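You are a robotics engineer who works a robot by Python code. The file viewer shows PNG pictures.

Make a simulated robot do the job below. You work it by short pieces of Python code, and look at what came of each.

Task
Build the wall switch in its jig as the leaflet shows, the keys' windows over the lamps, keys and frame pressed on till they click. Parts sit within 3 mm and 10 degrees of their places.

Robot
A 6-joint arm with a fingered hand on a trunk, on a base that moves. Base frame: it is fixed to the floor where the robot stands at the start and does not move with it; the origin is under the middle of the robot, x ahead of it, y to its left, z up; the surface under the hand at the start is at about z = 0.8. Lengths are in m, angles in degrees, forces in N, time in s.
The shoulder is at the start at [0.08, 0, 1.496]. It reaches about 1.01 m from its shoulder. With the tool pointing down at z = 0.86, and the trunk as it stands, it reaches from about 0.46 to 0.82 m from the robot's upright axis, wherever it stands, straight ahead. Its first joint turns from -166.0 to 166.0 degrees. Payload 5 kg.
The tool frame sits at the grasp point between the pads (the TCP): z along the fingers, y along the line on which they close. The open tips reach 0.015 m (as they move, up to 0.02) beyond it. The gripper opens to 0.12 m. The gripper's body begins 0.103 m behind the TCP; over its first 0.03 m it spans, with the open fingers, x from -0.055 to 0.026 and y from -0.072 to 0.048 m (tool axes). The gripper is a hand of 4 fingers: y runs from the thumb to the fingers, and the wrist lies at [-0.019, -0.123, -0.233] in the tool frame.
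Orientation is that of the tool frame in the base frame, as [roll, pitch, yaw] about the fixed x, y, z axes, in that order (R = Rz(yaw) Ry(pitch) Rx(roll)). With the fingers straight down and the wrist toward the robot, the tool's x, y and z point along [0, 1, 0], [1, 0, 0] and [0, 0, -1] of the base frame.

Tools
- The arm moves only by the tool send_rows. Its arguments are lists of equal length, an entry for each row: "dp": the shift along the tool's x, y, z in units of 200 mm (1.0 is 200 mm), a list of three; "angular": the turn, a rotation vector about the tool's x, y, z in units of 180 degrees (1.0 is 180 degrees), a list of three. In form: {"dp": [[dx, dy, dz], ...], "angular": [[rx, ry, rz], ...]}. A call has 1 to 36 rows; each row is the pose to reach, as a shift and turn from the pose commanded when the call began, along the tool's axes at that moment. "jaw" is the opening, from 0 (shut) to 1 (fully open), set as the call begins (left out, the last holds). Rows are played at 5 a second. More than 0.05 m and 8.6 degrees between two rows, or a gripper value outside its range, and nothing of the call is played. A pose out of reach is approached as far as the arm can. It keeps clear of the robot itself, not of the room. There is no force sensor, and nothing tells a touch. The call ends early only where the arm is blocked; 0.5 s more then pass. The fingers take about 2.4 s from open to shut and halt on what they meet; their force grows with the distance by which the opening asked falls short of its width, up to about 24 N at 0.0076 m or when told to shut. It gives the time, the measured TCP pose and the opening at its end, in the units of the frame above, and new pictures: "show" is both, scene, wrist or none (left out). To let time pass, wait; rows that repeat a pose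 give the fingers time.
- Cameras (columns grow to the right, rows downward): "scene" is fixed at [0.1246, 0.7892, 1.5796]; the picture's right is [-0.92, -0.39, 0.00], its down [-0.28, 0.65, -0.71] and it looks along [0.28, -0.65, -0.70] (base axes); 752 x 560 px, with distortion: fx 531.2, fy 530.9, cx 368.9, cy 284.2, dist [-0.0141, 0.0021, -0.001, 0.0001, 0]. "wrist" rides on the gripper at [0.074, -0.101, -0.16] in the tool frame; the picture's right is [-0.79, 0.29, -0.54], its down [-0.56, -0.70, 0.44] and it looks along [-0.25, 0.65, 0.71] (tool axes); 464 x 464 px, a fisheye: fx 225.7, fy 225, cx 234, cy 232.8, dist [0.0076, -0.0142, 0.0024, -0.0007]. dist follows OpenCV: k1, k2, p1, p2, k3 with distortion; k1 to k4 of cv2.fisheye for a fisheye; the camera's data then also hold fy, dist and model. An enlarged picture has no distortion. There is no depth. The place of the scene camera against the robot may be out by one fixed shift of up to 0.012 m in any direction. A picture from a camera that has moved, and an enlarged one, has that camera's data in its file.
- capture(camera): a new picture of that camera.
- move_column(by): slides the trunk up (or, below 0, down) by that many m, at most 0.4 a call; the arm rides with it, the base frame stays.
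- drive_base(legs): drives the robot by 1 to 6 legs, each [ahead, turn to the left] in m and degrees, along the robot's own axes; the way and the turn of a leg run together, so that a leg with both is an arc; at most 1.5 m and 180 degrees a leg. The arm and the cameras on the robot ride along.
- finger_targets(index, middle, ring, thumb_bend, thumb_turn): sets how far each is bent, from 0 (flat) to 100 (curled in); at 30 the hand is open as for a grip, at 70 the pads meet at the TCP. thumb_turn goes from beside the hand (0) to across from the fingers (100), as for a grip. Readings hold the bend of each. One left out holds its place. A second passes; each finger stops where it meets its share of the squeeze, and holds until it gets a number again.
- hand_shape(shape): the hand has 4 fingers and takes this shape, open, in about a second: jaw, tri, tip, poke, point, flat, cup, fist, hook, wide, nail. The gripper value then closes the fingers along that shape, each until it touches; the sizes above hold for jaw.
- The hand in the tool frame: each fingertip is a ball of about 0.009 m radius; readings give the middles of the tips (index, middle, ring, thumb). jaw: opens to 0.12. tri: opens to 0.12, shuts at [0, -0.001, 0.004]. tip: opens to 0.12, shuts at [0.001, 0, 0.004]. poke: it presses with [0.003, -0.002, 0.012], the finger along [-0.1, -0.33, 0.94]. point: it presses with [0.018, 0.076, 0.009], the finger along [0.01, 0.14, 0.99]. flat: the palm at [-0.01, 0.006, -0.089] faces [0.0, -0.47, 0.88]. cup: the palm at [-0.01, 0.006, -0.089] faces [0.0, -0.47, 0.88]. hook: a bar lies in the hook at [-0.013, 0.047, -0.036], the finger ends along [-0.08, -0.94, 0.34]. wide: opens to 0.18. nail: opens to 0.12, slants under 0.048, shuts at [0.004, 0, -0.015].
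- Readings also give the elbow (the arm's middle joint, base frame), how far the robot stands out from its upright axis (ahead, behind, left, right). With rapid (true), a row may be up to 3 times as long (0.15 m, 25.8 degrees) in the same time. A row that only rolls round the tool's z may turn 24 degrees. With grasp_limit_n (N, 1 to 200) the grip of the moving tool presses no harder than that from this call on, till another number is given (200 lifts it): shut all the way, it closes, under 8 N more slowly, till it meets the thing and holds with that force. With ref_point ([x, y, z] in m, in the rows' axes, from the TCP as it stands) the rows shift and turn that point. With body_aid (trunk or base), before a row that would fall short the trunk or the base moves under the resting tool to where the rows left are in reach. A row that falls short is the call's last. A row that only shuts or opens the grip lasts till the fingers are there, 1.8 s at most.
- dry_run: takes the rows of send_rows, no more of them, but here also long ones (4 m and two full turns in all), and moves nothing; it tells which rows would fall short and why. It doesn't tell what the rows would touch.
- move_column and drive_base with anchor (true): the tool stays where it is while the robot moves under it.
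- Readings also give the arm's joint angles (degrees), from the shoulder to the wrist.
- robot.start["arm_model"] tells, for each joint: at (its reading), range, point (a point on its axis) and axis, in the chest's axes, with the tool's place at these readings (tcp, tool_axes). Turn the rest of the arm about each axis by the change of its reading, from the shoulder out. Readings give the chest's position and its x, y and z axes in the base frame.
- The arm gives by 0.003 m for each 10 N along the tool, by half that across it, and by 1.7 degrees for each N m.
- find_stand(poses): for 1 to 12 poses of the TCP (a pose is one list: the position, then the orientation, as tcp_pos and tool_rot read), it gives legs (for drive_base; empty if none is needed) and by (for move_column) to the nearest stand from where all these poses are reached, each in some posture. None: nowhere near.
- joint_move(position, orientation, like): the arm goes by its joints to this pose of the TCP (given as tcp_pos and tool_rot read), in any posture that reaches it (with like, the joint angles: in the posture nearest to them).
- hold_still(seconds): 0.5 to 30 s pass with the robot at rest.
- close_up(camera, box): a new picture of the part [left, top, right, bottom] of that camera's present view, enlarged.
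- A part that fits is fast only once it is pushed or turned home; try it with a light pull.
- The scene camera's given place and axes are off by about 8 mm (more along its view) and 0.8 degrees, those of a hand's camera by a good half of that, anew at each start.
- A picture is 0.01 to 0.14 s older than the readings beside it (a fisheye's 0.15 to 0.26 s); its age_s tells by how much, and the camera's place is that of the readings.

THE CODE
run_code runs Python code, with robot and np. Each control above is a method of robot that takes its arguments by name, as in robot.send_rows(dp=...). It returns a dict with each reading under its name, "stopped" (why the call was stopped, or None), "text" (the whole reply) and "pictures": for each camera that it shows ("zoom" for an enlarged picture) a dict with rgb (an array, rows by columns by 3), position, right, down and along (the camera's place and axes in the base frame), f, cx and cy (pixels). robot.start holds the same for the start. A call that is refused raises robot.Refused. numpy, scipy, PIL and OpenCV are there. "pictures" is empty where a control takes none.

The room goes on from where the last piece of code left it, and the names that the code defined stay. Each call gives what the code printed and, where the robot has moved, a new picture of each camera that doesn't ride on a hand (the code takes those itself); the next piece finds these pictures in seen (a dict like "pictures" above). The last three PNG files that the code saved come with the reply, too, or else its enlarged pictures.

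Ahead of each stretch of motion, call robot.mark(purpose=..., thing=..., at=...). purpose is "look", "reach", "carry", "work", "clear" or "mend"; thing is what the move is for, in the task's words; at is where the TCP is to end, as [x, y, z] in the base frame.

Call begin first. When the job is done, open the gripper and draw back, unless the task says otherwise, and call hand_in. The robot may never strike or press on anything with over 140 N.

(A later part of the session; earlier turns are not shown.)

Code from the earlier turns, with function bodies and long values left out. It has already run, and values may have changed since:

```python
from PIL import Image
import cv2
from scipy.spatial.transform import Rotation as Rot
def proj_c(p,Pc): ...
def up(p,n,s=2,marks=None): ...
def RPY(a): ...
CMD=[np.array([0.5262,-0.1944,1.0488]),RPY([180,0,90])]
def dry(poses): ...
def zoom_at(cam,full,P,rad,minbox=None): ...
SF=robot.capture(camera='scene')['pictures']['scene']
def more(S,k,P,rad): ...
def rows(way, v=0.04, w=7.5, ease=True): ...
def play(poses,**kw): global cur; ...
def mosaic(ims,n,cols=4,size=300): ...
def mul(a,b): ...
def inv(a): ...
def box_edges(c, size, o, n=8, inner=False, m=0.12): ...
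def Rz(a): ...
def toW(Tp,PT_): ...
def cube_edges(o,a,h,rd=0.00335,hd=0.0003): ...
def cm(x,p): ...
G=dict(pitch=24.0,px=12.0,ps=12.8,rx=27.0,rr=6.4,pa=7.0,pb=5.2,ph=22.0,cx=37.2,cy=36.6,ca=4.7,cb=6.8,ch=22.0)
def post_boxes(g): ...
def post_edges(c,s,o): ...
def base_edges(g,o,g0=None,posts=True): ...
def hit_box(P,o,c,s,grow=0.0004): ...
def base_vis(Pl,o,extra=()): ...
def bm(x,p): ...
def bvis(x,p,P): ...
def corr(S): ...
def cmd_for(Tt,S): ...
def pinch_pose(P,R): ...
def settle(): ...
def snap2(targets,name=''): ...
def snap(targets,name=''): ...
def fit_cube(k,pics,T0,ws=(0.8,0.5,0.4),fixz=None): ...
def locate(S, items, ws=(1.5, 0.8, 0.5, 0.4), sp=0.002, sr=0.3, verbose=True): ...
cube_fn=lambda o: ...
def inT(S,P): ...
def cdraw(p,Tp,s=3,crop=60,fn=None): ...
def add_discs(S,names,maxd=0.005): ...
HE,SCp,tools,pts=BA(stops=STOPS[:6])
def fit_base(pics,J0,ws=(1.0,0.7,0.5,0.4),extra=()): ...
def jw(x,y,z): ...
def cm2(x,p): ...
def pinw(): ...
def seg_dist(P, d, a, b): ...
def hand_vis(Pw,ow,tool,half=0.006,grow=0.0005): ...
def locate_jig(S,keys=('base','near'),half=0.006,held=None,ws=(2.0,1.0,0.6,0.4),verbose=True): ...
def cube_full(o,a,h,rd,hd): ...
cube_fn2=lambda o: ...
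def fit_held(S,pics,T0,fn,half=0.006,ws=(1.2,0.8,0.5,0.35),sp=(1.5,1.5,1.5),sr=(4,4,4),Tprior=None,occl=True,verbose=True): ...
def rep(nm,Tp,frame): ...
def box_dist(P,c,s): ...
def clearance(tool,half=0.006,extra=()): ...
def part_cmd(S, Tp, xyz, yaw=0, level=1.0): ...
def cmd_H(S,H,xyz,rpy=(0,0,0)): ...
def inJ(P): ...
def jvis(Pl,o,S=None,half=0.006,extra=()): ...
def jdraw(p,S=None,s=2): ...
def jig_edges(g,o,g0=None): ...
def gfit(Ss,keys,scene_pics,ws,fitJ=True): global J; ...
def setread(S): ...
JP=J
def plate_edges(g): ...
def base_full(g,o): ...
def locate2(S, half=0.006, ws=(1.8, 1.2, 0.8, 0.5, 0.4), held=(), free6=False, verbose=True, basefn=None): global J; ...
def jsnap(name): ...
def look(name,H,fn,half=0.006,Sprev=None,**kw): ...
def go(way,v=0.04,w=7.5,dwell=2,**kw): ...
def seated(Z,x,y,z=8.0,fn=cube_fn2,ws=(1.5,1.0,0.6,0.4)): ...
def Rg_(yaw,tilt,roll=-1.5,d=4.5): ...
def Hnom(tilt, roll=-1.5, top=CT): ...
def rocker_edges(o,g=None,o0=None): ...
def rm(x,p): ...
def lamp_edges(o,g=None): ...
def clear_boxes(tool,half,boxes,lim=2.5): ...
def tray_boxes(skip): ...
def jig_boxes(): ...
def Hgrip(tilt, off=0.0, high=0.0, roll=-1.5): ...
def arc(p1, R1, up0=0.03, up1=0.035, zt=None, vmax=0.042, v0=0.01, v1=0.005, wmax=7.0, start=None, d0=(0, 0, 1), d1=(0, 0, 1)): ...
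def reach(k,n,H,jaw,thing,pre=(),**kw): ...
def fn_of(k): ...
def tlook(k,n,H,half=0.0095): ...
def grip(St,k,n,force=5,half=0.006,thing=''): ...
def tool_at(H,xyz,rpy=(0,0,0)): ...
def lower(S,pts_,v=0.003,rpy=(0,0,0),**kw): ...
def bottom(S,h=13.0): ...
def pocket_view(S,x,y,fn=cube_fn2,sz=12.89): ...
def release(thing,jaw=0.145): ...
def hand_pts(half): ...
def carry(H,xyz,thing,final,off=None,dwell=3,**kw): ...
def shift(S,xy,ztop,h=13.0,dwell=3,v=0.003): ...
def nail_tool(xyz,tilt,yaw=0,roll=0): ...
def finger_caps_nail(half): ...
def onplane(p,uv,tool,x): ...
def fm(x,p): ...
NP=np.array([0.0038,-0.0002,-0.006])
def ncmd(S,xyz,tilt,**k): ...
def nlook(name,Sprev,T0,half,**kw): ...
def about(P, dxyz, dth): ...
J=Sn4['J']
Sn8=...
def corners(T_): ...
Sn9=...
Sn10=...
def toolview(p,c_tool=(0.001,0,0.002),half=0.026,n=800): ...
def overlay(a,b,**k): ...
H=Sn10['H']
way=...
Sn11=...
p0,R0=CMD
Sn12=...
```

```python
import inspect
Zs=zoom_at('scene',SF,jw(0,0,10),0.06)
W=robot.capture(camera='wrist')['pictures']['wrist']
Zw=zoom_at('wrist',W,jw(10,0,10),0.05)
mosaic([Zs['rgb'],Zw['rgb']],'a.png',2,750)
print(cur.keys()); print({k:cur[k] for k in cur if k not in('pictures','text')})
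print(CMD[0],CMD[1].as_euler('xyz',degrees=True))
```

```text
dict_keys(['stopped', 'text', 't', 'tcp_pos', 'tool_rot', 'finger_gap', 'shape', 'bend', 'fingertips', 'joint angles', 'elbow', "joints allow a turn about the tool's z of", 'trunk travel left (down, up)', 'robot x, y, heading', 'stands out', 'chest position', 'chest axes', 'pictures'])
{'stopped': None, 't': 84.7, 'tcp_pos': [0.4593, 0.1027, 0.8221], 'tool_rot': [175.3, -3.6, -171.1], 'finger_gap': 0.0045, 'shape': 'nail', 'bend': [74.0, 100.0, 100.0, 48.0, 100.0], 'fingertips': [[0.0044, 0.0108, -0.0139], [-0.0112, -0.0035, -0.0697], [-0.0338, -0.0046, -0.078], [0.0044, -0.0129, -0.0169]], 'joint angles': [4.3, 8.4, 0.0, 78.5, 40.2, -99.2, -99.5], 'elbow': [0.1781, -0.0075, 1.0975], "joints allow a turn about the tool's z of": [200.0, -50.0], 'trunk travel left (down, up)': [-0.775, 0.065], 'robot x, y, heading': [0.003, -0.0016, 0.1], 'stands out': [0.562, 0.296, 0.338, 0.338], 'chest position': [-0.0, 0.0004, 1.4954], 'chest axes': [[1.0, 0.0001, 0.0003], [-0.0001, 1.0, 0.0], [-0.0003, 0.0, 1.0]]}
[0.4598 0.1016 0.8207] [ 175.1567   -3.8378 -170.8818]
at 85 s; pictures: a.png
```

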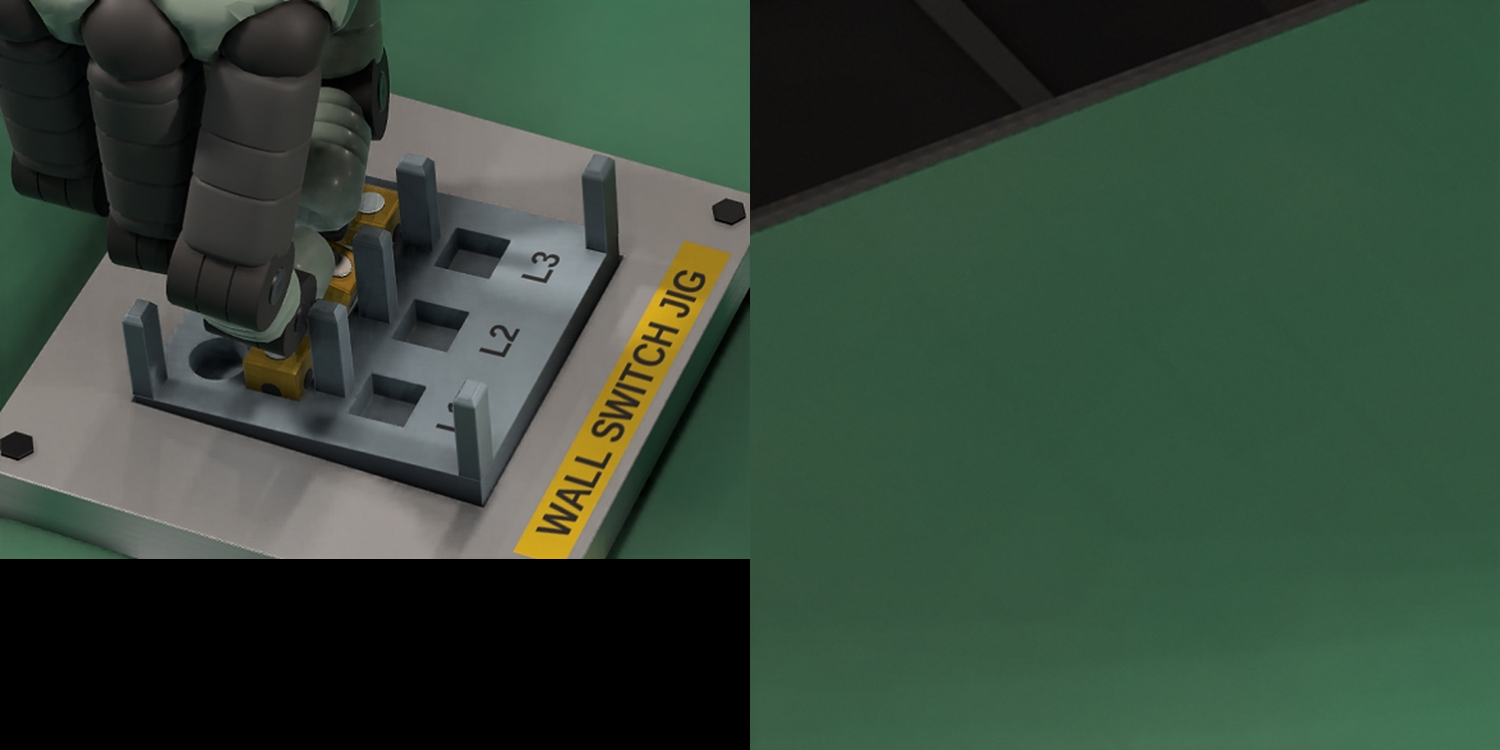

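```python
mosaic([Sn12['full']['rgb'],Sn12['z']['base']['rgb'],Sn12['z']['cube']['rgb'],Sn12['scene']['cube']['rgb']],'a.png',2,750)
```

```text
at 85 s; pictures: a.png
```

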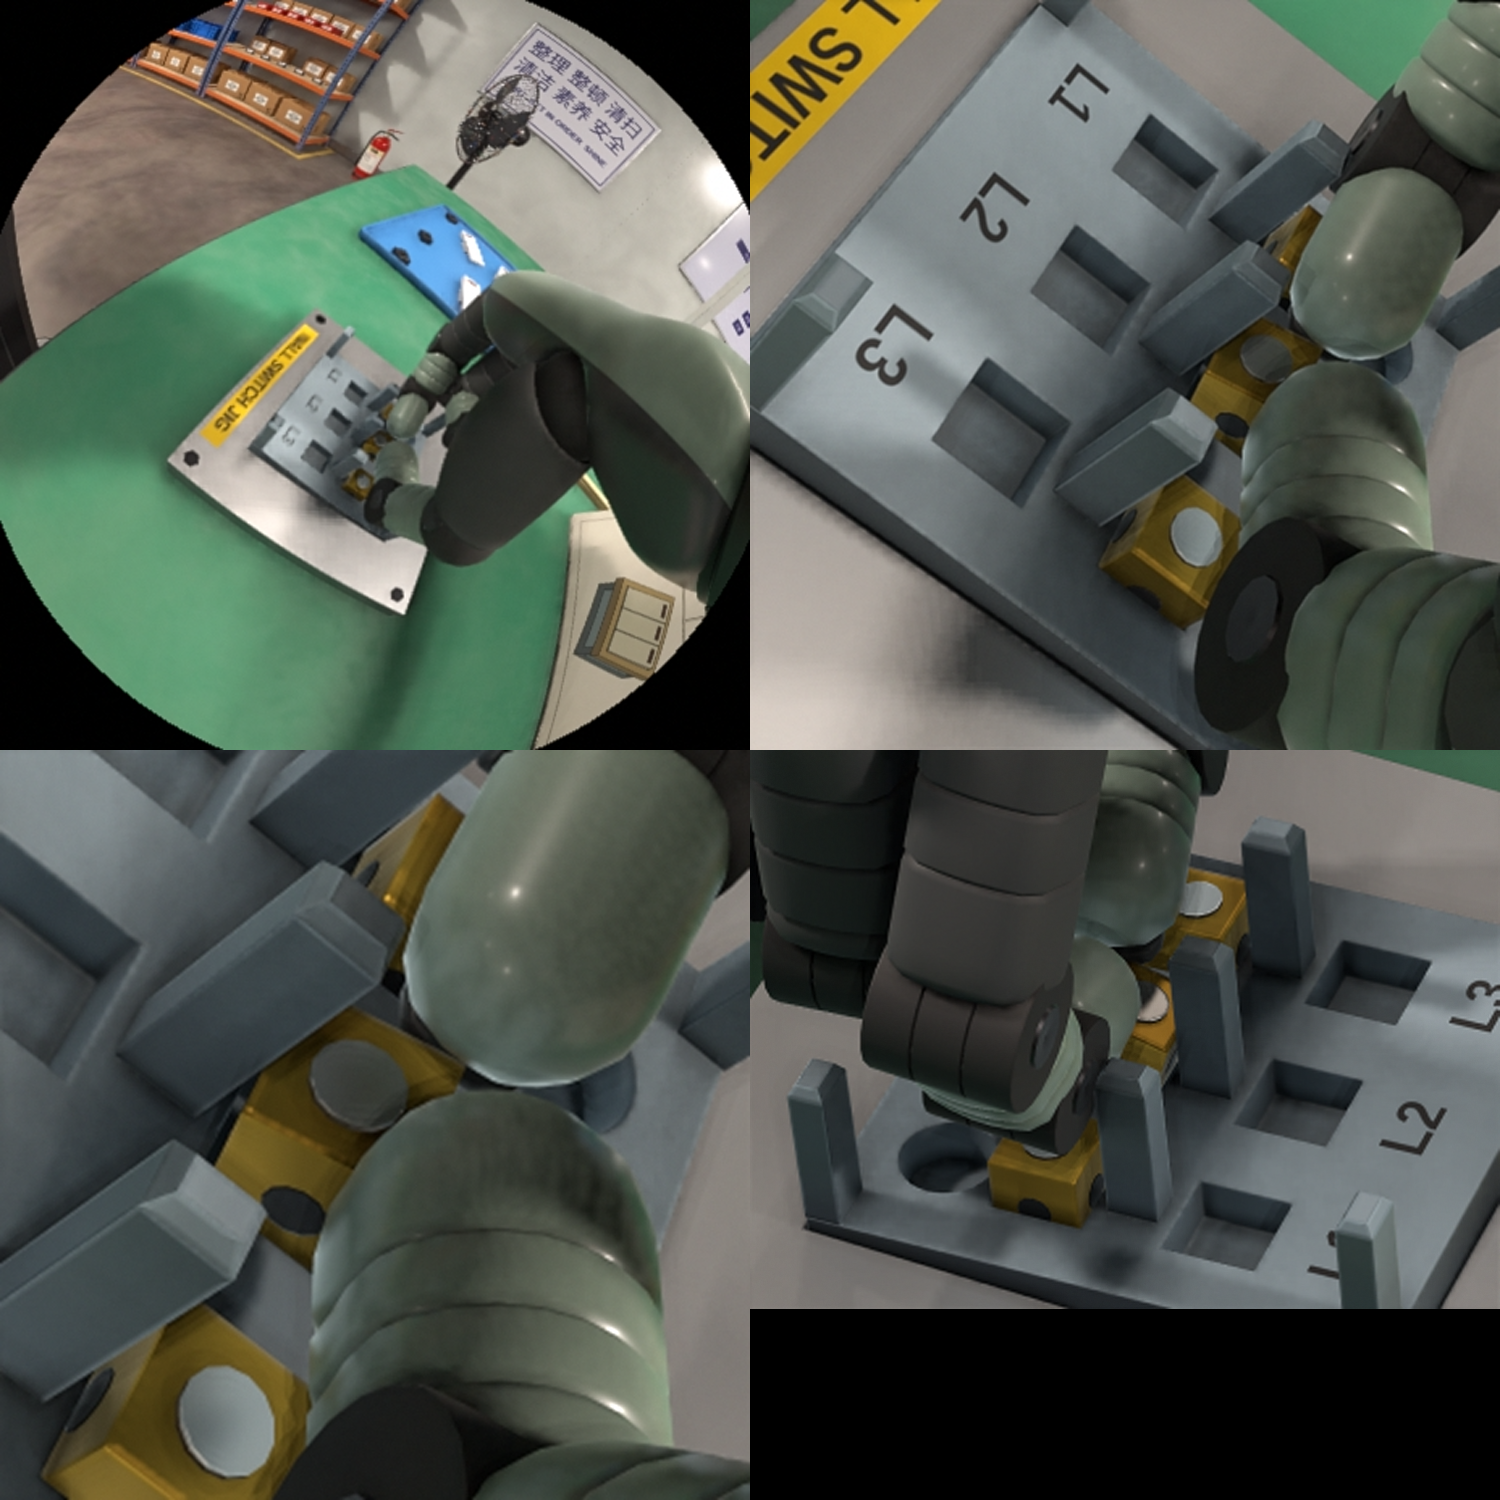

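```python
Jt=J; J=Sn8['J']; rep('J8',J,JP)
print('nails',inJ(Sn12['est'][0]+Sn12['est'][1].apply(NP)))
rep('cube',Sn12['T'],J)
p=CMD[0]+J[1].apply([-0.0015,0,0.0015])
robot.mark(purpose='mend',thing='third brass terminal',at=p.round(4).tolist())
r=play([(p,CMD[1])]*3,jaw=0.11)
Z=zoom_at('scene',SF,jw(0,0,10),0.05)
S=jsnap('n13'); more(S,'cube',jw(12,0,9),0.018); S['scene']['cube']=zoom_at('scene',SF,jw(12,0,6),0.02,30); Sn13=S
mosaic([Z['rgb'],S['z']['base']['rgb'],S['z']['cube']['rgb'],S['scene']['cube']['rgb']],'a.png',2,700)
```

```text
J8 [ 0.02 -0.03 -0.1 ] [-0.1 -0.   0.5]
nails [16.8883  0.4604 12.5465]
cube [10.17 -0.43 12.76] [ -0.3 -10.1   4.6]
t 85.8 tcp [0.4571 0.1014 0.8228] rot [175.2, -3.7, -171.1] err mm [-1.2 -0.1  0.6] deg [-0.02 -0.14 -0.22] gap 0.0115 tips [[0.0039, 0.0146, -0.0138], [0.0038, -0.0164, -0.0173]] stopped None
at 86 s; pictures: scene, a.png
```

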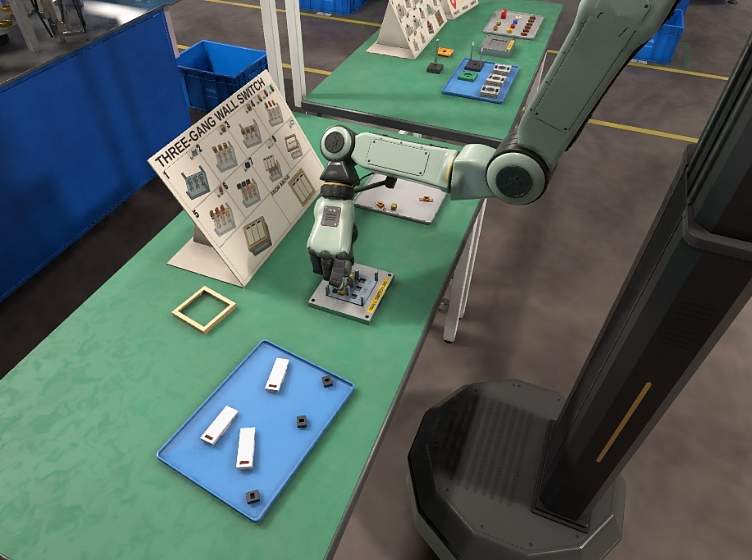

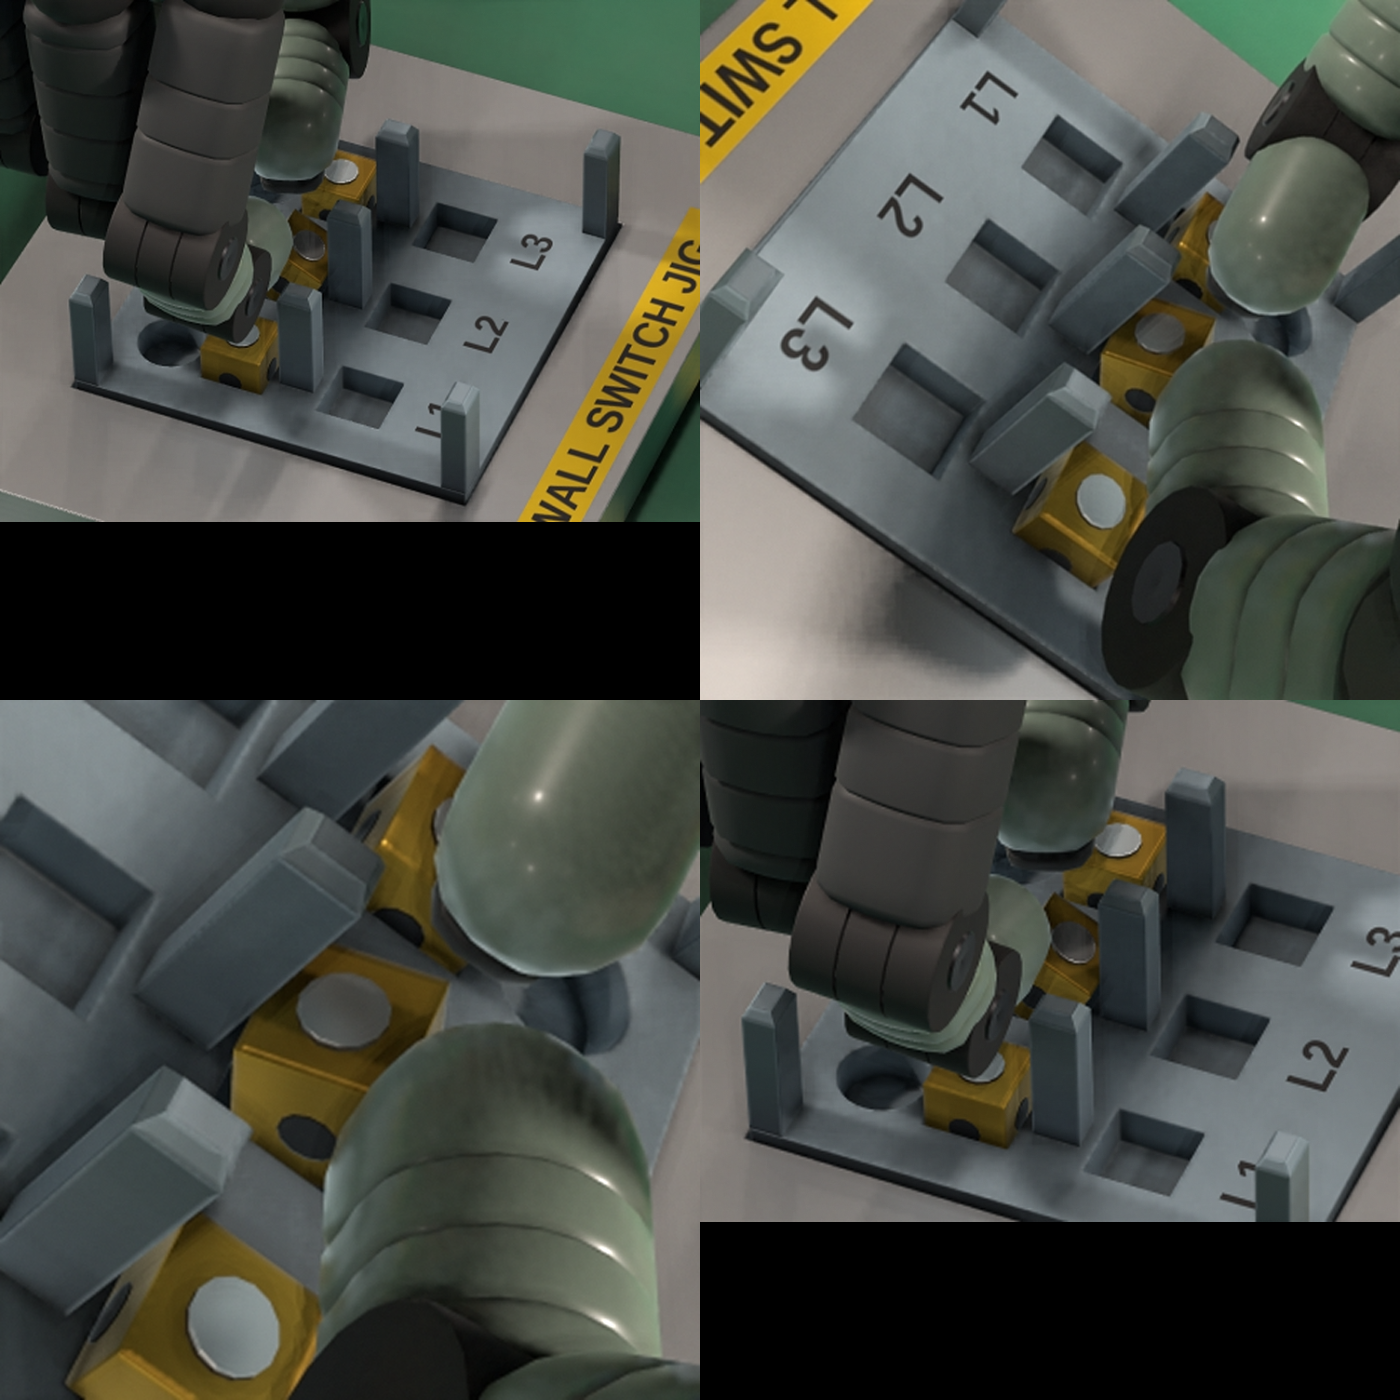

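```python
S=Sn13; S['est']=(S['read'][0]+(Sn12['est'][0]-Sn12['read'][0]),S['read'][1])
locate2(S,half=0.0065,held=[(np.array([12,0,13])/1000,np.array([17,12,13])/1000)],free6=True,ws=(2.5,1.8,1.2,0.8,0.5,0.4))
print('nails at',inJ(S['est'][0]+S['est'][1].apply(NP)))
T0=(jw(7.5,0,9),J[1]*Rot.from_euler('y',-33,degrees=True))
S['T']=fit_held(S,[S['z']['cube'],S['scene']['cube']],T0,cube_fn2,0.0065,sp=(3,3,3),sr=(8,8,8),ws=(2,1.2,0.8,0.5,0.35)); rep('cube',S['T'],J); corners(S['T'])
mosaic(fit_held.ims+[Sn8['scene']['base']['rgb'],S['scene']['base']['rgb']],'a.png',2,700)
```

```text
fit n [141, 106, 282, 91, 177, 170] med mm 0.053 inl 0.91
  vs cmd [-1.82 -0.22  0.79] [-0.16 -0.23 -0.18] vs read [-1.25 -1.47 -0.08] [-0.07 -0.15 -0.  ]
  base in jig [ 0.06 -0.12 -0.07] [-0.   0.   0.5]
nails at [16.4314  0.6125 13.754 ]
  fit n [59, 32] med mm 0.057 inl 0.92
cube [ 8.72 -0.33 10.29] [ -0.4 -27.5   0.5]
D [ 3.4 -0.4  7.5] Bp [19.7  5.7  2.1] Bm [19.8 -6.3  2.1] B2 [19.3 -0.3  0.6] Ap [ 9.1  5.6 -3.5] Am [ 9.1 -6.4 -3.4] A2 [10.7 -0.4 -3.9]
at 86 s; pictures: none, as the robot has not moved
```

```python
for i in range(1,14):
    S=globals().get(f'Sn{i}')
    if S is None: continue
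    Jf=Sn8['J']
    e=S['est']; n=Jf[1].inv().apply(e[0]+e[1].apply(NP)-Jf[0])*1000
    Rr=(Jf[1]*RPY([180,0,180])).inv()*e[1]
    s=f"{i} nails {n.round(1)} rot(x,y,z) {Rr.as_euler('xyz',degrees=True).round(1)} est-cmd {((e[0]-S['cmd'][0])*1000).round(1)} tips {S['tips'][[0,3]].round(4).tolist()}"
    if 'T' in S:
        c=mul(inv(Jf),S['T']); s+=f" cube {(c[0]*1000).round(1)} {c[1].as_euler('xyz',degrees=True).round(1)}"
    if 'J' in S:
        c=mul(inv(JP),S['J']); s+=f" base {(c[0]*1000).round(1)} {c[1].as_euler('xyz',degrees=True).round(1)}"
    print(s)
print(G)
```

```text
2 nails [15.4  0.5 10.1] rot(x,y,z) [ -0.1 -15.1  -0. ] est-cmd [-2.3 -0.1  0.4] tips [[0.0053, 0.0163, -0.0145], [0.0032, -0.0174, -0.0159]] cube [8.6 0.4 9.4] [  0.8 -32.    0.1] base [-0.3  0.  -0. ] [-0.  -0.   0.3]
3 nails [15.4  0.6 10.8] rot(x,y,z) [ -0.1 -15.2   0. ] est-cmd [-2.2  0.1  1.1] tips [[0.006, 0.0097, -0.0144], [0.0032, -0.0135, -0.0162]] cube [ 8.  -0.6  9.7] [  2.4 -35.1  -4. ] base [-0.4 -0.2 -0.1] [-0.  -0.   0.1]
4 nails [17.6  0.4 10.4] rot(x,y,z) [-0.5  6.8 -0.2] est-cmd [-1.5 -0.6  1.1] tips [[0.006, 0.0097, -0.0144], [0.0032, -0.0135, -0.0162]] cube [ 8.7 -0.5 10.1] [  0.2 -29.6  -1.5] base [ 0.1 -0.4 -0.1] [-0. -0. -0.]
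5 nails [19.9  0.3 11.3] rot(x,y,z) [ 0.2 11.9  0.1] est-cmd [-2.7 -0.8  1. ] tips [[0.006, 0.0097, -0.0144], [0.0036, -0.0127, -0.016]] cube [10.2 -0.3 11.8] [ -1.2 -24.3  -4.6] base [ 0.4 -0.4  0.7] [-0.   1.2  0.1]
6 nails [17.2 -0.9  9.3] rot(x,y,z) [  0.  -11.9   0.9] est-cmd [-1.6 -0.4  0.1] tips [[0.0046, 0.016, -0.0151], [0.0023, -0.0166, -0.0156]] cube [ 9.  -0.5 10. ] [  2.2 -32.4  -3.8] base [ 0.3 -0.5 -0.1] [-0.1  0.  -0. ]
7 nails [16.6  0.4 14. ] rot(x,y,z) [ -0.2 -15.1   0.4] est-cmd [-1.5  0.5  0.2] tips [[0.0044, 0.0108, -0.0139], [0.0037, -0.0138, -0.0169]] cube [ 8.6 -1.  14.3] [  1.8 -32.9  -6.1] base [ 0.3  0.  -0. ] [-0.   0.   0.1]
8 nails [18.3  1.2 12.8] rot(x,y,z) [-1.   4.  -3.2] est-cmd [-1.5  0.2  0.1] tips [[0.0044, 0.0108, -0.0139], [0.0037, -0.0138, -0.0169]] cube [11.4  0.5 13.9] [ -0.5 -13.2  -2.7] base [ 0.  -0.  -0.1] [-0.1 -0.   0.5]
9 nails [16.7  0.7 11.2] rot(x,y,z) [-1.6  3.9 -5.6] est-cmd [-1.3 -0.1  1.1] tips [[0.0044, 0.0108, -0.0139], [0.0029, -0.0128, -0.0172]] cube [ 9.4 -0.2 12.6] [ -1.  -14.   -0.8] base [-0.  -0.1 -0. ] [-0.   0.1  0.6]
10 nails [16.6  1.  11. ] rot(x,y,z) [-1.5  3.9 -5.5] est-cmd [-1.6 -0.5  2.3] tips [[0.0044, 0.0108, -0.0139], [0.0034, -0.0133, -0.0169]] cube [ 9.4 -0.1 12.4] [ -1.  -13.8  -1. ] base [-0. -0. -0.] [-0.   0.   0.6]
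11 nails [16.1  0.4 11. ] rot(x,y,z) [-4.3  3.5 -7. ] est-cmd [-2.2 -0.3  2.4] tips [[0.0044, 0.0108, -0.0139], [0.0044, -0.0129, -0.0169]] cube [ 9.2 -0.2 11.1] [  0.1 -17.9   1. ] base [ 0.  -0.1  0.1] [-0.   0.3  0.6]
12 nails [16.9  0.5 12.5] rot(x,y,z) [-4.8  3.6 -7.2] est-cmd [-2.9 -0.3  1.1] tips [[0.0044, 0.0108, -0.0139], [0.0044, -0.0129, -0.0169]] cube [10.2 -0.4 12.8] [ -0.3 -10.1   4.6] base [0.4 0.1 2.4] [0.  3.6 0.3]
13 nails [16.5  0.5 13.8] rot(x,y,z) [-4.7  3.6 -7.3] est-cmd [-1.8 -0.2  0.8] tips [[0.0039, 0.0146, -0.0138], [0.0038, -0.0164, -0.0173]] cube [ 8.8 -0.4 10.3] [ -0.4 -27.5   0.5] base [ 0.1 -0.1 -0.1] [-0.   0.   0.5]
{'pitch': 24.0, 'px': 12.0, 'ps': 12.890763470842666, 'rx': 27.0, 'rr': 6.398514428903593, 'pa': 6.755055030258586, 'pb': 5.107306862866064, 'ph': 22.0, 'cx': 37.50876360551439, 'cy': 36.474941630945764, 'ca': 4.7929960283490995, 'cb': 6.961417848461612, 'ch': 22.0, 'ox': 65.0, 'oy': 70.0, 'oz': -1.6135901088917468, 'lx': -56.473266909849215, 'la': 10.769494626450458, 'lb': 99.66229725456634, 'bx': 40.0, 'by': 40.0, 'pt': 24.023407579466326, 'pc': 0.9672077824961587, 'ct': 23.044452304842764, 'cc': 0.8179745286932011, 'hr': 4.008151132509767, 'ha': 0.0, 'hz': -1.4813027628933064, 'hx': 57.0, 'hy': 62.0}
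at 86 s; pictures: none, as the robot has not moved
```

```python
S=Sn13
off=np.array([-0.0018,0.0,0.0002])
def ntool(xyz,tilt,yaw=0,roll=0,off=off):
    t=nail_tool(xyz,tilt,yaw,roll); return (t[0]-off,t[1])
g=ntool((15.8,0.5,9.9),-13)
mid=ntool((16.3,0.5,13.0),-8,0,-1)
P=rows([mid,g],0.003,7.5); print(len(P),dry(P))
robot.mark(purpose='mend',thing='third brass terminal',at=g[0].round(4).tolist())
r=play(P+[P[-1]]*2)
Sn14=nlook('n14',S,S['T'],0.0065)
```

```text
3 every row is in reach
fingertips at the last pose, as now bent (base frame): [[0.451, 0.116, 0.833], [0.454, 0.098, 0.89], [0.474, 0.096, 0.904], [0.452, 0.084, 0.836]]
t 86.9 tcp [0.4581 0.1011 0.8224] rot [-179.9, 13.0, -178.3] err mm [-1.4  0.8  2.2] deg [-0.07 -0.02  0.03] gap 0.0138 tips [[0.0051, 0.0175, -0.0145], [0.0032, -0.017, -0.0163]] stopped None
  fit n [146, 117, 286, 102, 139, 129] med mm 0.071 inl 0.89
  vs cmd [-2.24 -0.35  1.2 ] [ 0.11 -0.   -0.11] vs read [-1.43 -1.4  -0.85] [ 0.17  0.08 -0.1 ]
  base in jig [ 0.05 -0.13 -0.08] [-0.  -0.   0.5]
nails at [15.3652  0.1757 10.8957]
  fit n [37, 14] med mm 0.032 inl 0.96
cube [ 8.67 -0.38 10.29] [  0.2 -28.6   0.3]
at 87 s; pictures: scene, b.png, a.png
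```

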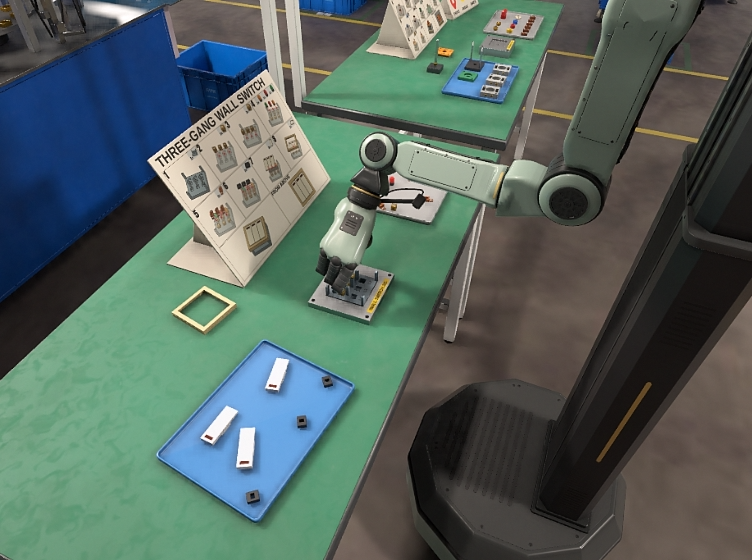

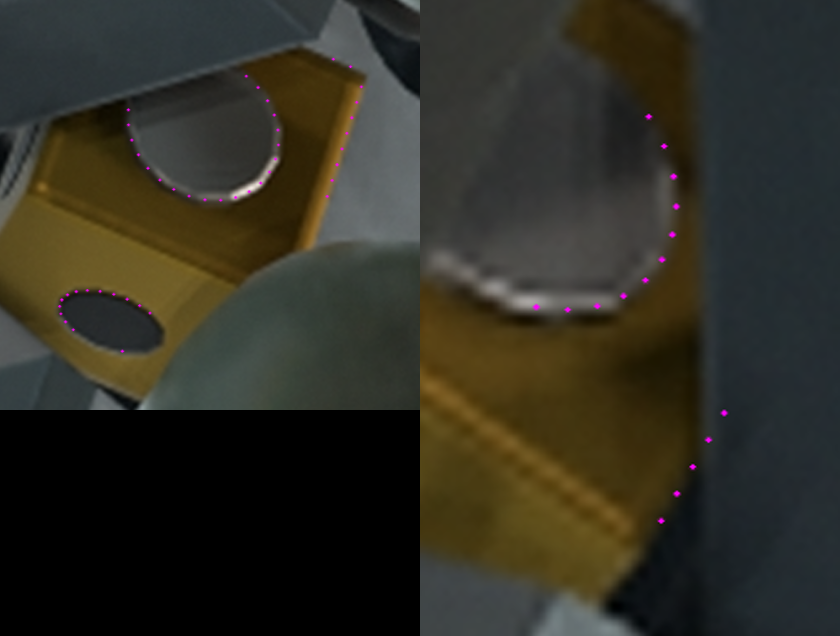

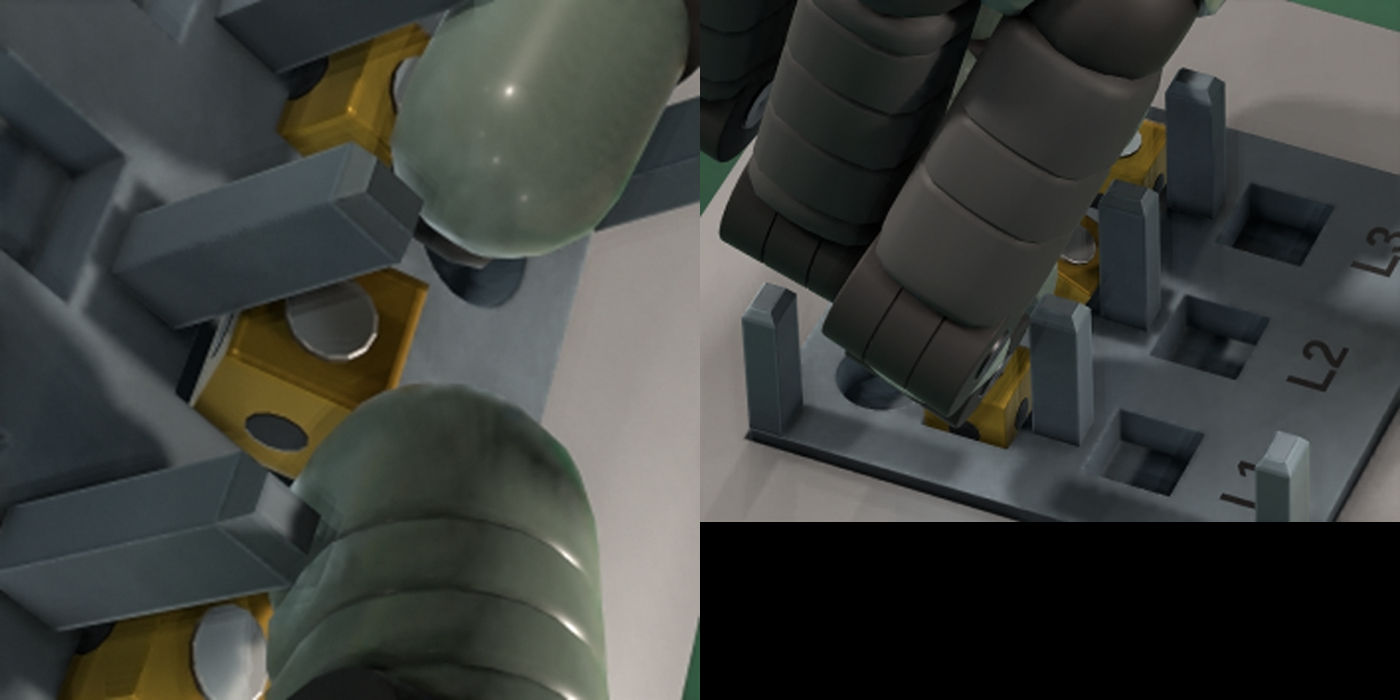

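```python
g=ntool((16.4,0.6,9.7),-10)
robot.mark(purpose='mend',thing='third brass terminal',at=ntool((18,0.6,28),-10)[0].round(4).tolist())
r=play([g]*2)
r=play([g],jaw=0.0,grasp_limit_n=6)
P=[ntool((16.8,0.6,12),-10),ntool((17.5,0.6,16),-10),ntool((18.5,0.6,22),-9),ntool((21,0.6,28),-6)]
if r['fingertips'][0][1]-r['fingertips'][3][1]>0.022:
    r=play(P+[P[-1]]*2)
    S=jsnap('n15'); S['est']=(S['read'][0]+(Sn14['est'][0]-Sn14['read'][0]),S['read'][1]); locate2(S,half=0.003)
    print('nails at',inJ(S['est'][0]+S['est'][1].apply(NP)))
    H0=mul(inv((g[0]+off,g[1])),Sn14['T']); T0=mul(S['est'],H0)
    more(S,'cube',T0[0]-[0,0,0.004],0.018); S['scene']['cube']=zoom_at('scene',SF,T0[0]-[0,0,0.005],0.02,30)
    S['T']=fit_held(S,[S['z']['cube'],S['scene']['cube']],T0,cube_fn2,0.003,sp=(2,2,2),sr=(6,6,6),ws=(1.8,1.2,0.8,0.5,0.35)); rep('cube',S['T'],J); S['H']=mul(inv(S['est']),S['T']); rep('in tool',S['T'],S['est'])
    mosaic(fit_held.ims+[S['z']['cube']['rgb'],S['scene']['base']['rgb']],'a.png',2,600); Sn15=S
```

```text
t 87.9 tcp [0.4598 0.1005 0.8199] rot [-179.7, 10.0, -178.3] err mm [0.  0.1 0.2] deg [-0.28 -0.01 -0.02] gap 0.0137 tips [[0.0051, 0.0175, -0.0145], [0.0032, -0.017, -0.0163]] stopped None
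t 89.4 tcp [0.4594 0.1007 0.8204] rot [-179.7, 10.0, -178.3] err mm [-0.4  0.3  0.7] deg [-0.28 -0.01 -0.02] gap 0.0045 tips [[0.0047, 0.0103, -0.0149], [0.0027, -0.0137, -0.0172]] stopped None
t 91.0 tcp [0.4631 0.1004 0.8397] rot [-179.7, 5.8, -178.2] err mm [-0.9 -0.2  2. ] deg [-0.29  0.19  0.1 ] gap 0.0039 tips [[0.0051, 0.0102, -0.014], [0.0027, -0.0137, -0.0172]] stopped None
  fit n [186, 121, 313, 82, 214, 198] med mm 0.053 inl 0.87
  vs cmd [-2.59 -0.98  2.07] [-0.16  0.03 -0.03] vs read [-1.52 -0.96  0.59] [ 0.14 -0.2  -0.05]
  base in jig [-0.18 -0.47 -0.09] [-0. -0. -0.]
nails at [20.4227  0.1686 29.888 ]
  fit n [69, 70] med mm 0.045 inl 0.91
cube [12.93 -0.55 28.44] [  0.3 -27.9  -4.3]
in tool [11.41 -0.85 -5.34] [ 179.8   22.  -175.4]
at 91 s; pictures: scene, a.png
```

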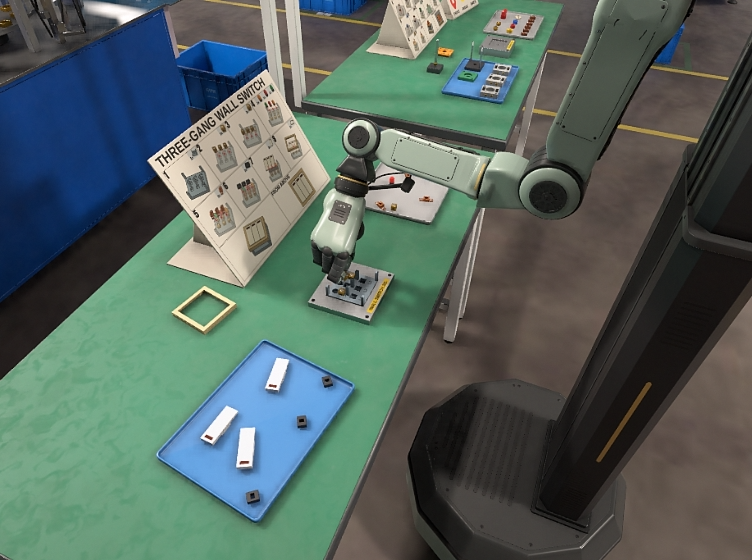

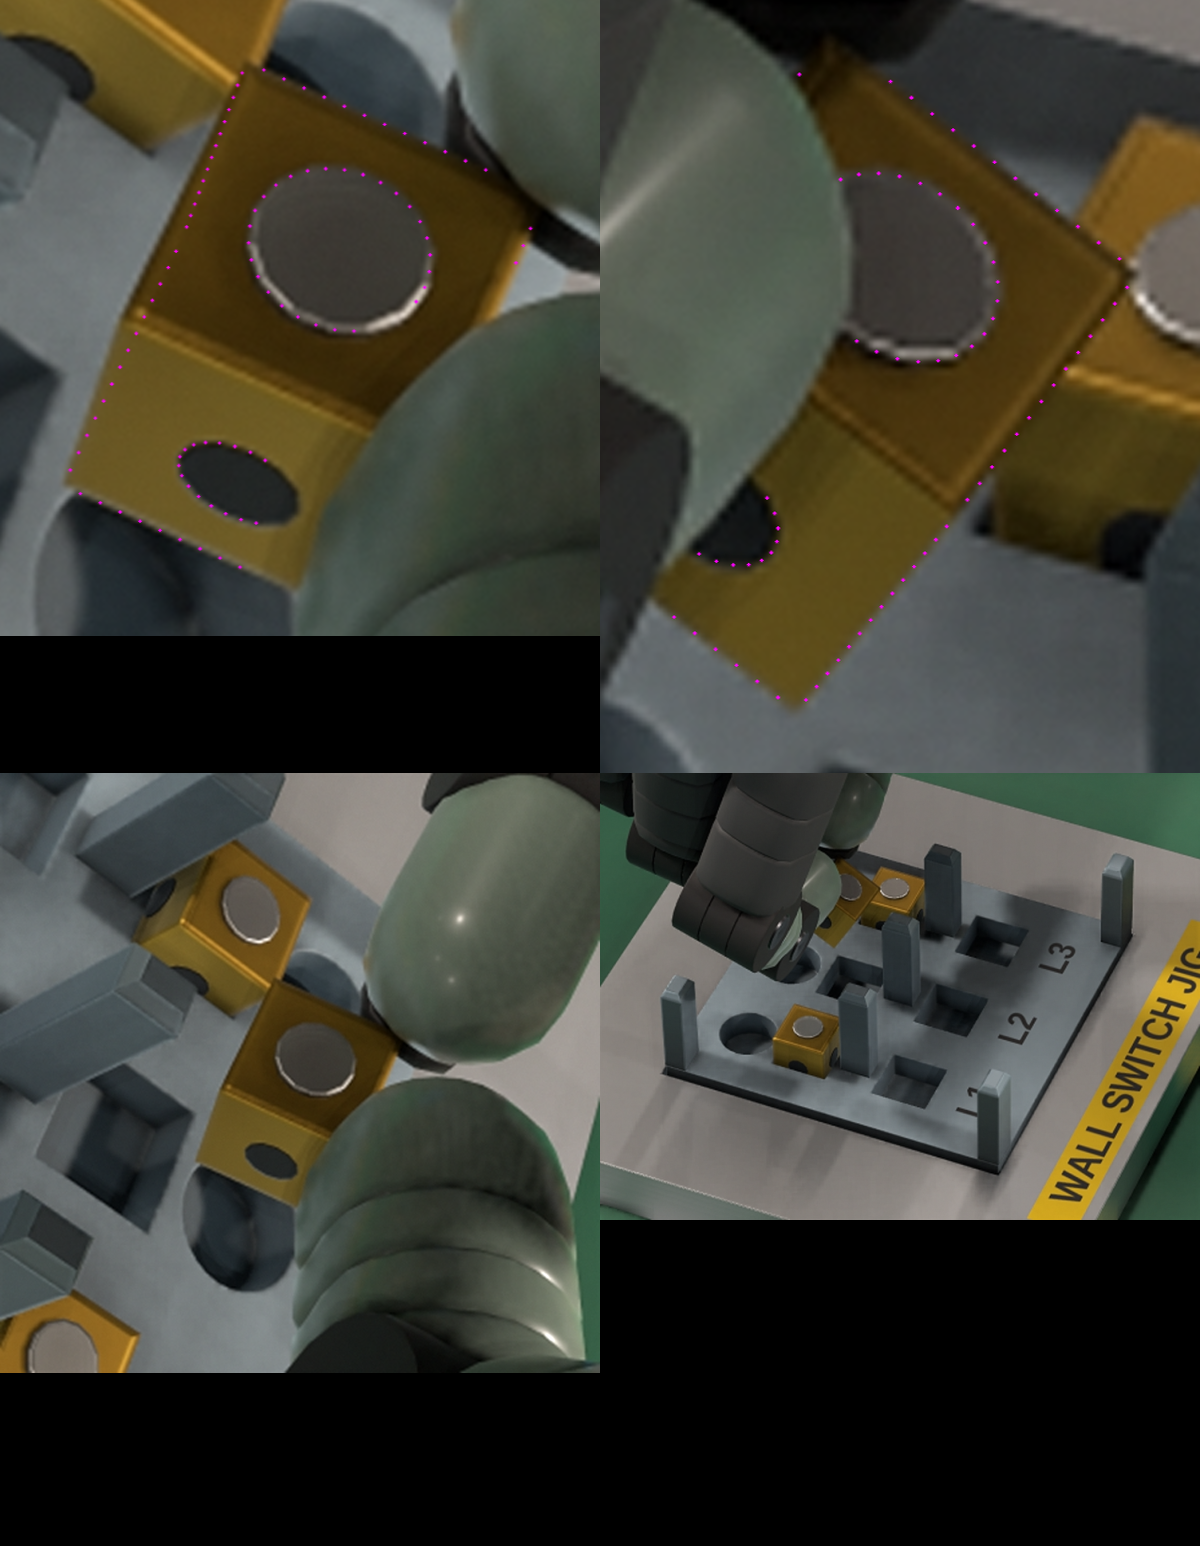

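```python
S=Sn15; H=S['H']
def ctool(H,xyz,rpy=(0,0,0),off=off):
    t=tool_at(H,xyz,rpy); return (t[0]-off,t[1])
W=[ctool(H,(26,0,30),(0,-22,-4)),ctool(H,(42,0,29),(0,-15,-4)),ctool(H,(52,0,25),(0,-9,-4)),ctool(H,(55,0,18),(0,-4,-4)),ctool(H,(55,0,14),(0,-4,-4)),ctool(H,(55,0,12.3),(0,-4,-4))]
for w in W: print(inJ(w[0]+off+w[1].apply(NP)).round(1),((J[1]*RPY([180,0,180])).inv()*w[1]).as_euler('xyz',degrees=True).round(1))
d=dry(W); print(d)
if d.startswith('every row'):
    robot.mark(purpose='mend',thing='third brass terminal',at=W[-1][0].round(4).tolist())
    r=play(W+[W[-1]]*2)
    S=jsnap('n16'); S['est']=(S['read'][0]+(Sn15['est'][0]-Sn15['read'][0]),S['read'][1]); locate2(S,half=0.003)
    print('nails at',inJ(S['est'][0]+S['est'][1].apply(NP)))
    T0=mul(S['est'],H)
    more(S,'cube',T0[0]-[0,0,0.004],0.018); S['scene']['cube']=zoom_at('scene',SF,T0[0]-[0,0,0.005],0.02,30)
    S['T']=fit_held(S,[S['z']['cube'],S['scene']['cube']],T0,cube_fn2,0.003,sp=(2,2,2),sr=(6,6,6),ws=(1.8,1.2,0.8,0.5,0.35)); rep('cube',S['T'],J); S['H']=mul(inv(S['est']),S['T']); rep('in tool',S['T'],S['est'])
    mosaic(fit_held.ims+[S['z']['cube']['rgb'],S['scene']['base']['rgb']],'a.png',2,600); Sn16=S
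```

```text
[33.6  0.7 30.7] [-0.1 -0.  -0.7]
[49.6  0.7 28.7] [-0.7  6.9 -0.7]
[59.6  0.7 24. ] [-1.2 12.9 -0.8]
[62.4  0.8 16.3] [-1.7 17.9 -0.9]
[62.4  0.8 12.3] [-1.7 17.9 -0.9]
[62.4  0.8 10.6] [-1.7 17.9 -0.9]
every row is in reach
fingertips at the last pose, as now bent (base frame): [[0.501, 0.111, 0.835], [0.534, 0.098, 0.883], [0.558, 0.097, 0.883], [0.505, 0.087, 0.836]]
t 92.7 tcp [0.5004 0.1014 0.8213] rot [178.4, -18.0, -177.8] err mm [-2.2  0.3  2.3] deg [-0.02  0.11  0.14] gap 0.0039 tips [[0.0051, 0.0102, -0.014], [0.0027, -0.0137, -0.0172]] stopped None
  fit n [254, 118, 397, 83, 261, 188] med mm 0.046 inl 0.91
  vs cmd [-3.03 -0.6   1.53] [-0.12 -0.08  0.14] vs read [-1.27 -1.34  0.33] [-0.12 -0.2   0.05]
  base in jig [-0.17 -0.44 -0.09] [-0.  -0.1  0. ]
nails at [61.1937  0.1342 11.8806]
  fit n [96, 130] med mm 0.064 inl 0.94
cube [53.86 -0.5  13.3 ] [-0.1 -4.3 -4.3]
in tool [11.23 -0.73 -5.11] [-179.9   22.2 -174.9]
at 93 s; pictures: scene, a.png
```

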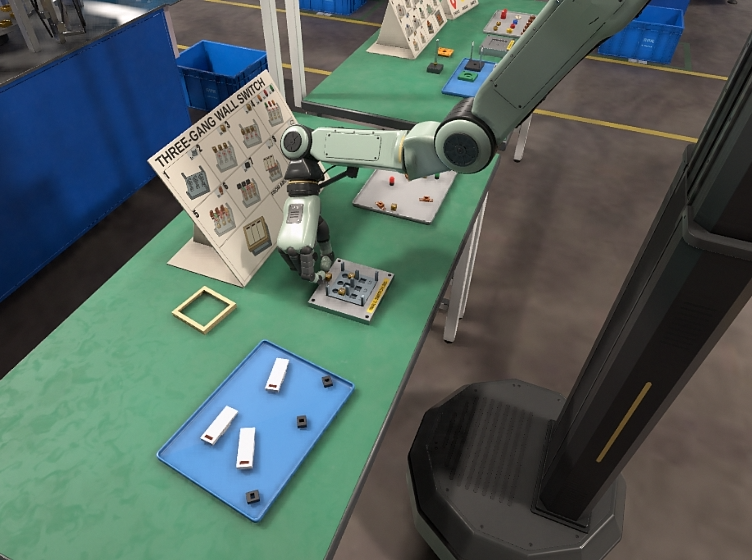

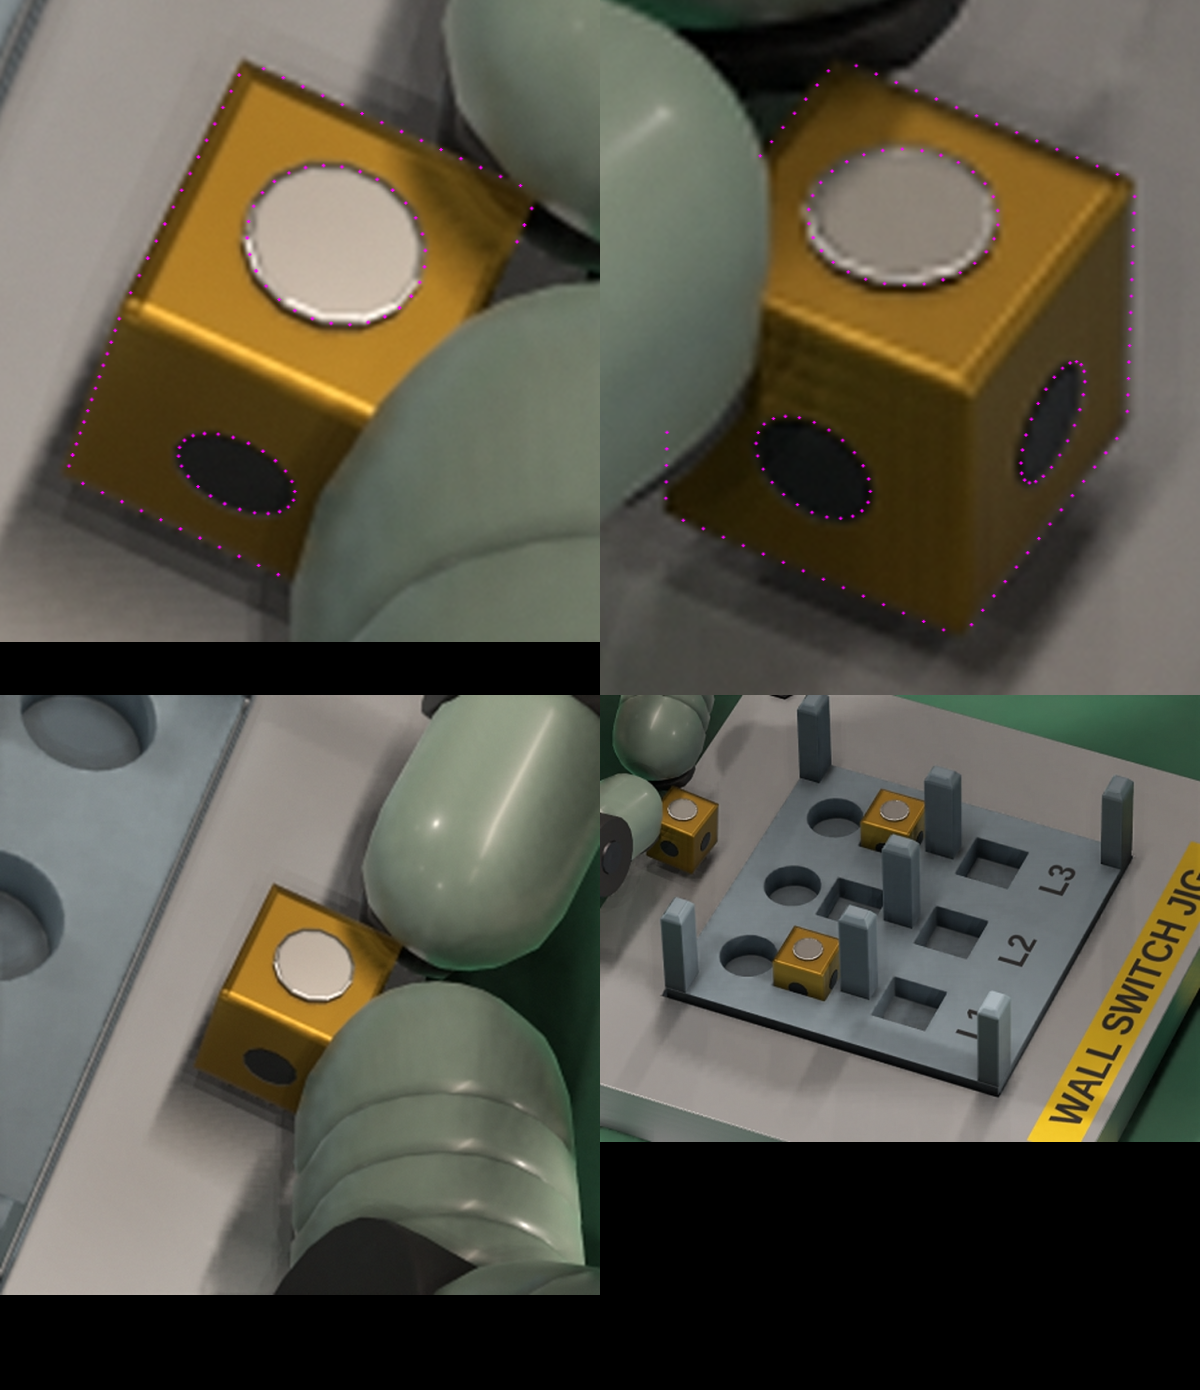

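```python
off=np.array([-0.0021,-0.0003,0.0004])
g=ntool((57.0,0.2,9.6),-3,0,0,off)
P=[(CMD[0],CMD[1])]+rows([g],0.003,7.2)
d=dry(P); print(d)
robot.mark(purpose='mend',thing='third brass terminal',at=g[0].round(4).tolist())
r=play(P+[P[-1]]*2,jaw=0.11)
def nl(name,Sp,T0=None,H=None,half=0.003,fn=cube_fn2,rad=0.018,sp=(2,2,2),sr=(6,6,6),ws=(1.8,1.2,0.8,0.5,0.35),**kw):
    S=jsnap(name); S['est']=(S['read'][0]+(Sp['est'][0]-Sp['read'][0]),S['read'][1]); locate2(S,half=half)
    print('nails at',inJ(S['est'][0]+S['est'][1].apply(NP)).round(2))
    if T0 is None: T0=mul(S['est'],H)
    more(S,'cube',T0[0]-[0,0,0.004],rad); S['scene']['cube']=zoom_at('scene',SF,T0[0]-[0,0,0.005],rad+0.002,30)
    S['T']=fit_held(S,[S['z']['cube'],S['scene']['cube']],T0,fn,half,sp=sp,sr=sr,ws=ws,**kw); rep('part',S['T'],J); S['H']=mul(inv(S['est']),S['T']); rep('in tool',S['T'],S['est'])
    mosaic(fit_held.ims+[S['z']['cube']['rgb'],S['scene']['base']['rgb']],'a.png',4,420); return S
Sn17=nl('n17',Sn16,(jw(54.8,-0.5,11.9),J[1]*Rz(-4)),half=0.0065,sr=(1,1,6))
```

```text
every row is in reach
fingertips at the last pose, as now bent (base frame): [[0.493, 0.111, 0.833], [0.507, 0.098, 0.89], [0.529, 0.097, 0.899], [0.496, 0.087, 0.836]]
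t 95.1 tcp [0.499  0.1006 0.8188] rot [-179.8, 3.0, -179.0] err mm [-0.8 -0.  -0.1] deg [-0.18  0.07 -0.18] gap 0.0125 tips [[0.0041, 0.0159, -0.0147], [0.0033, -0.0167, -0.0169]] stopped None
  fit n [220, 97, 364, 81, 267, 192] med mm 0.049 inl 0.93
  vs cmd [-2.37 -0.66  1.07] [-0.14 -0.19 -0.27] vs read [-1.46 -1.06  0.84] [ 0.04 -0.31 -0.06]
  base in jig [-0.19 -0.42 -0.06] [-0.  -0.1  0. ]
nails at [56.72 -0.14 10.2 ]
  fit n [81, 62] med mm 0.06 inl 0.91
part [56.16 -0.92 11.69] [ 0.4 -0.8 -4. ]
in tool [ 4.27 -0.98 -7.51] [-179.7   -2.4 -176.3]
at 95 s; pictures: scene, a.png
```

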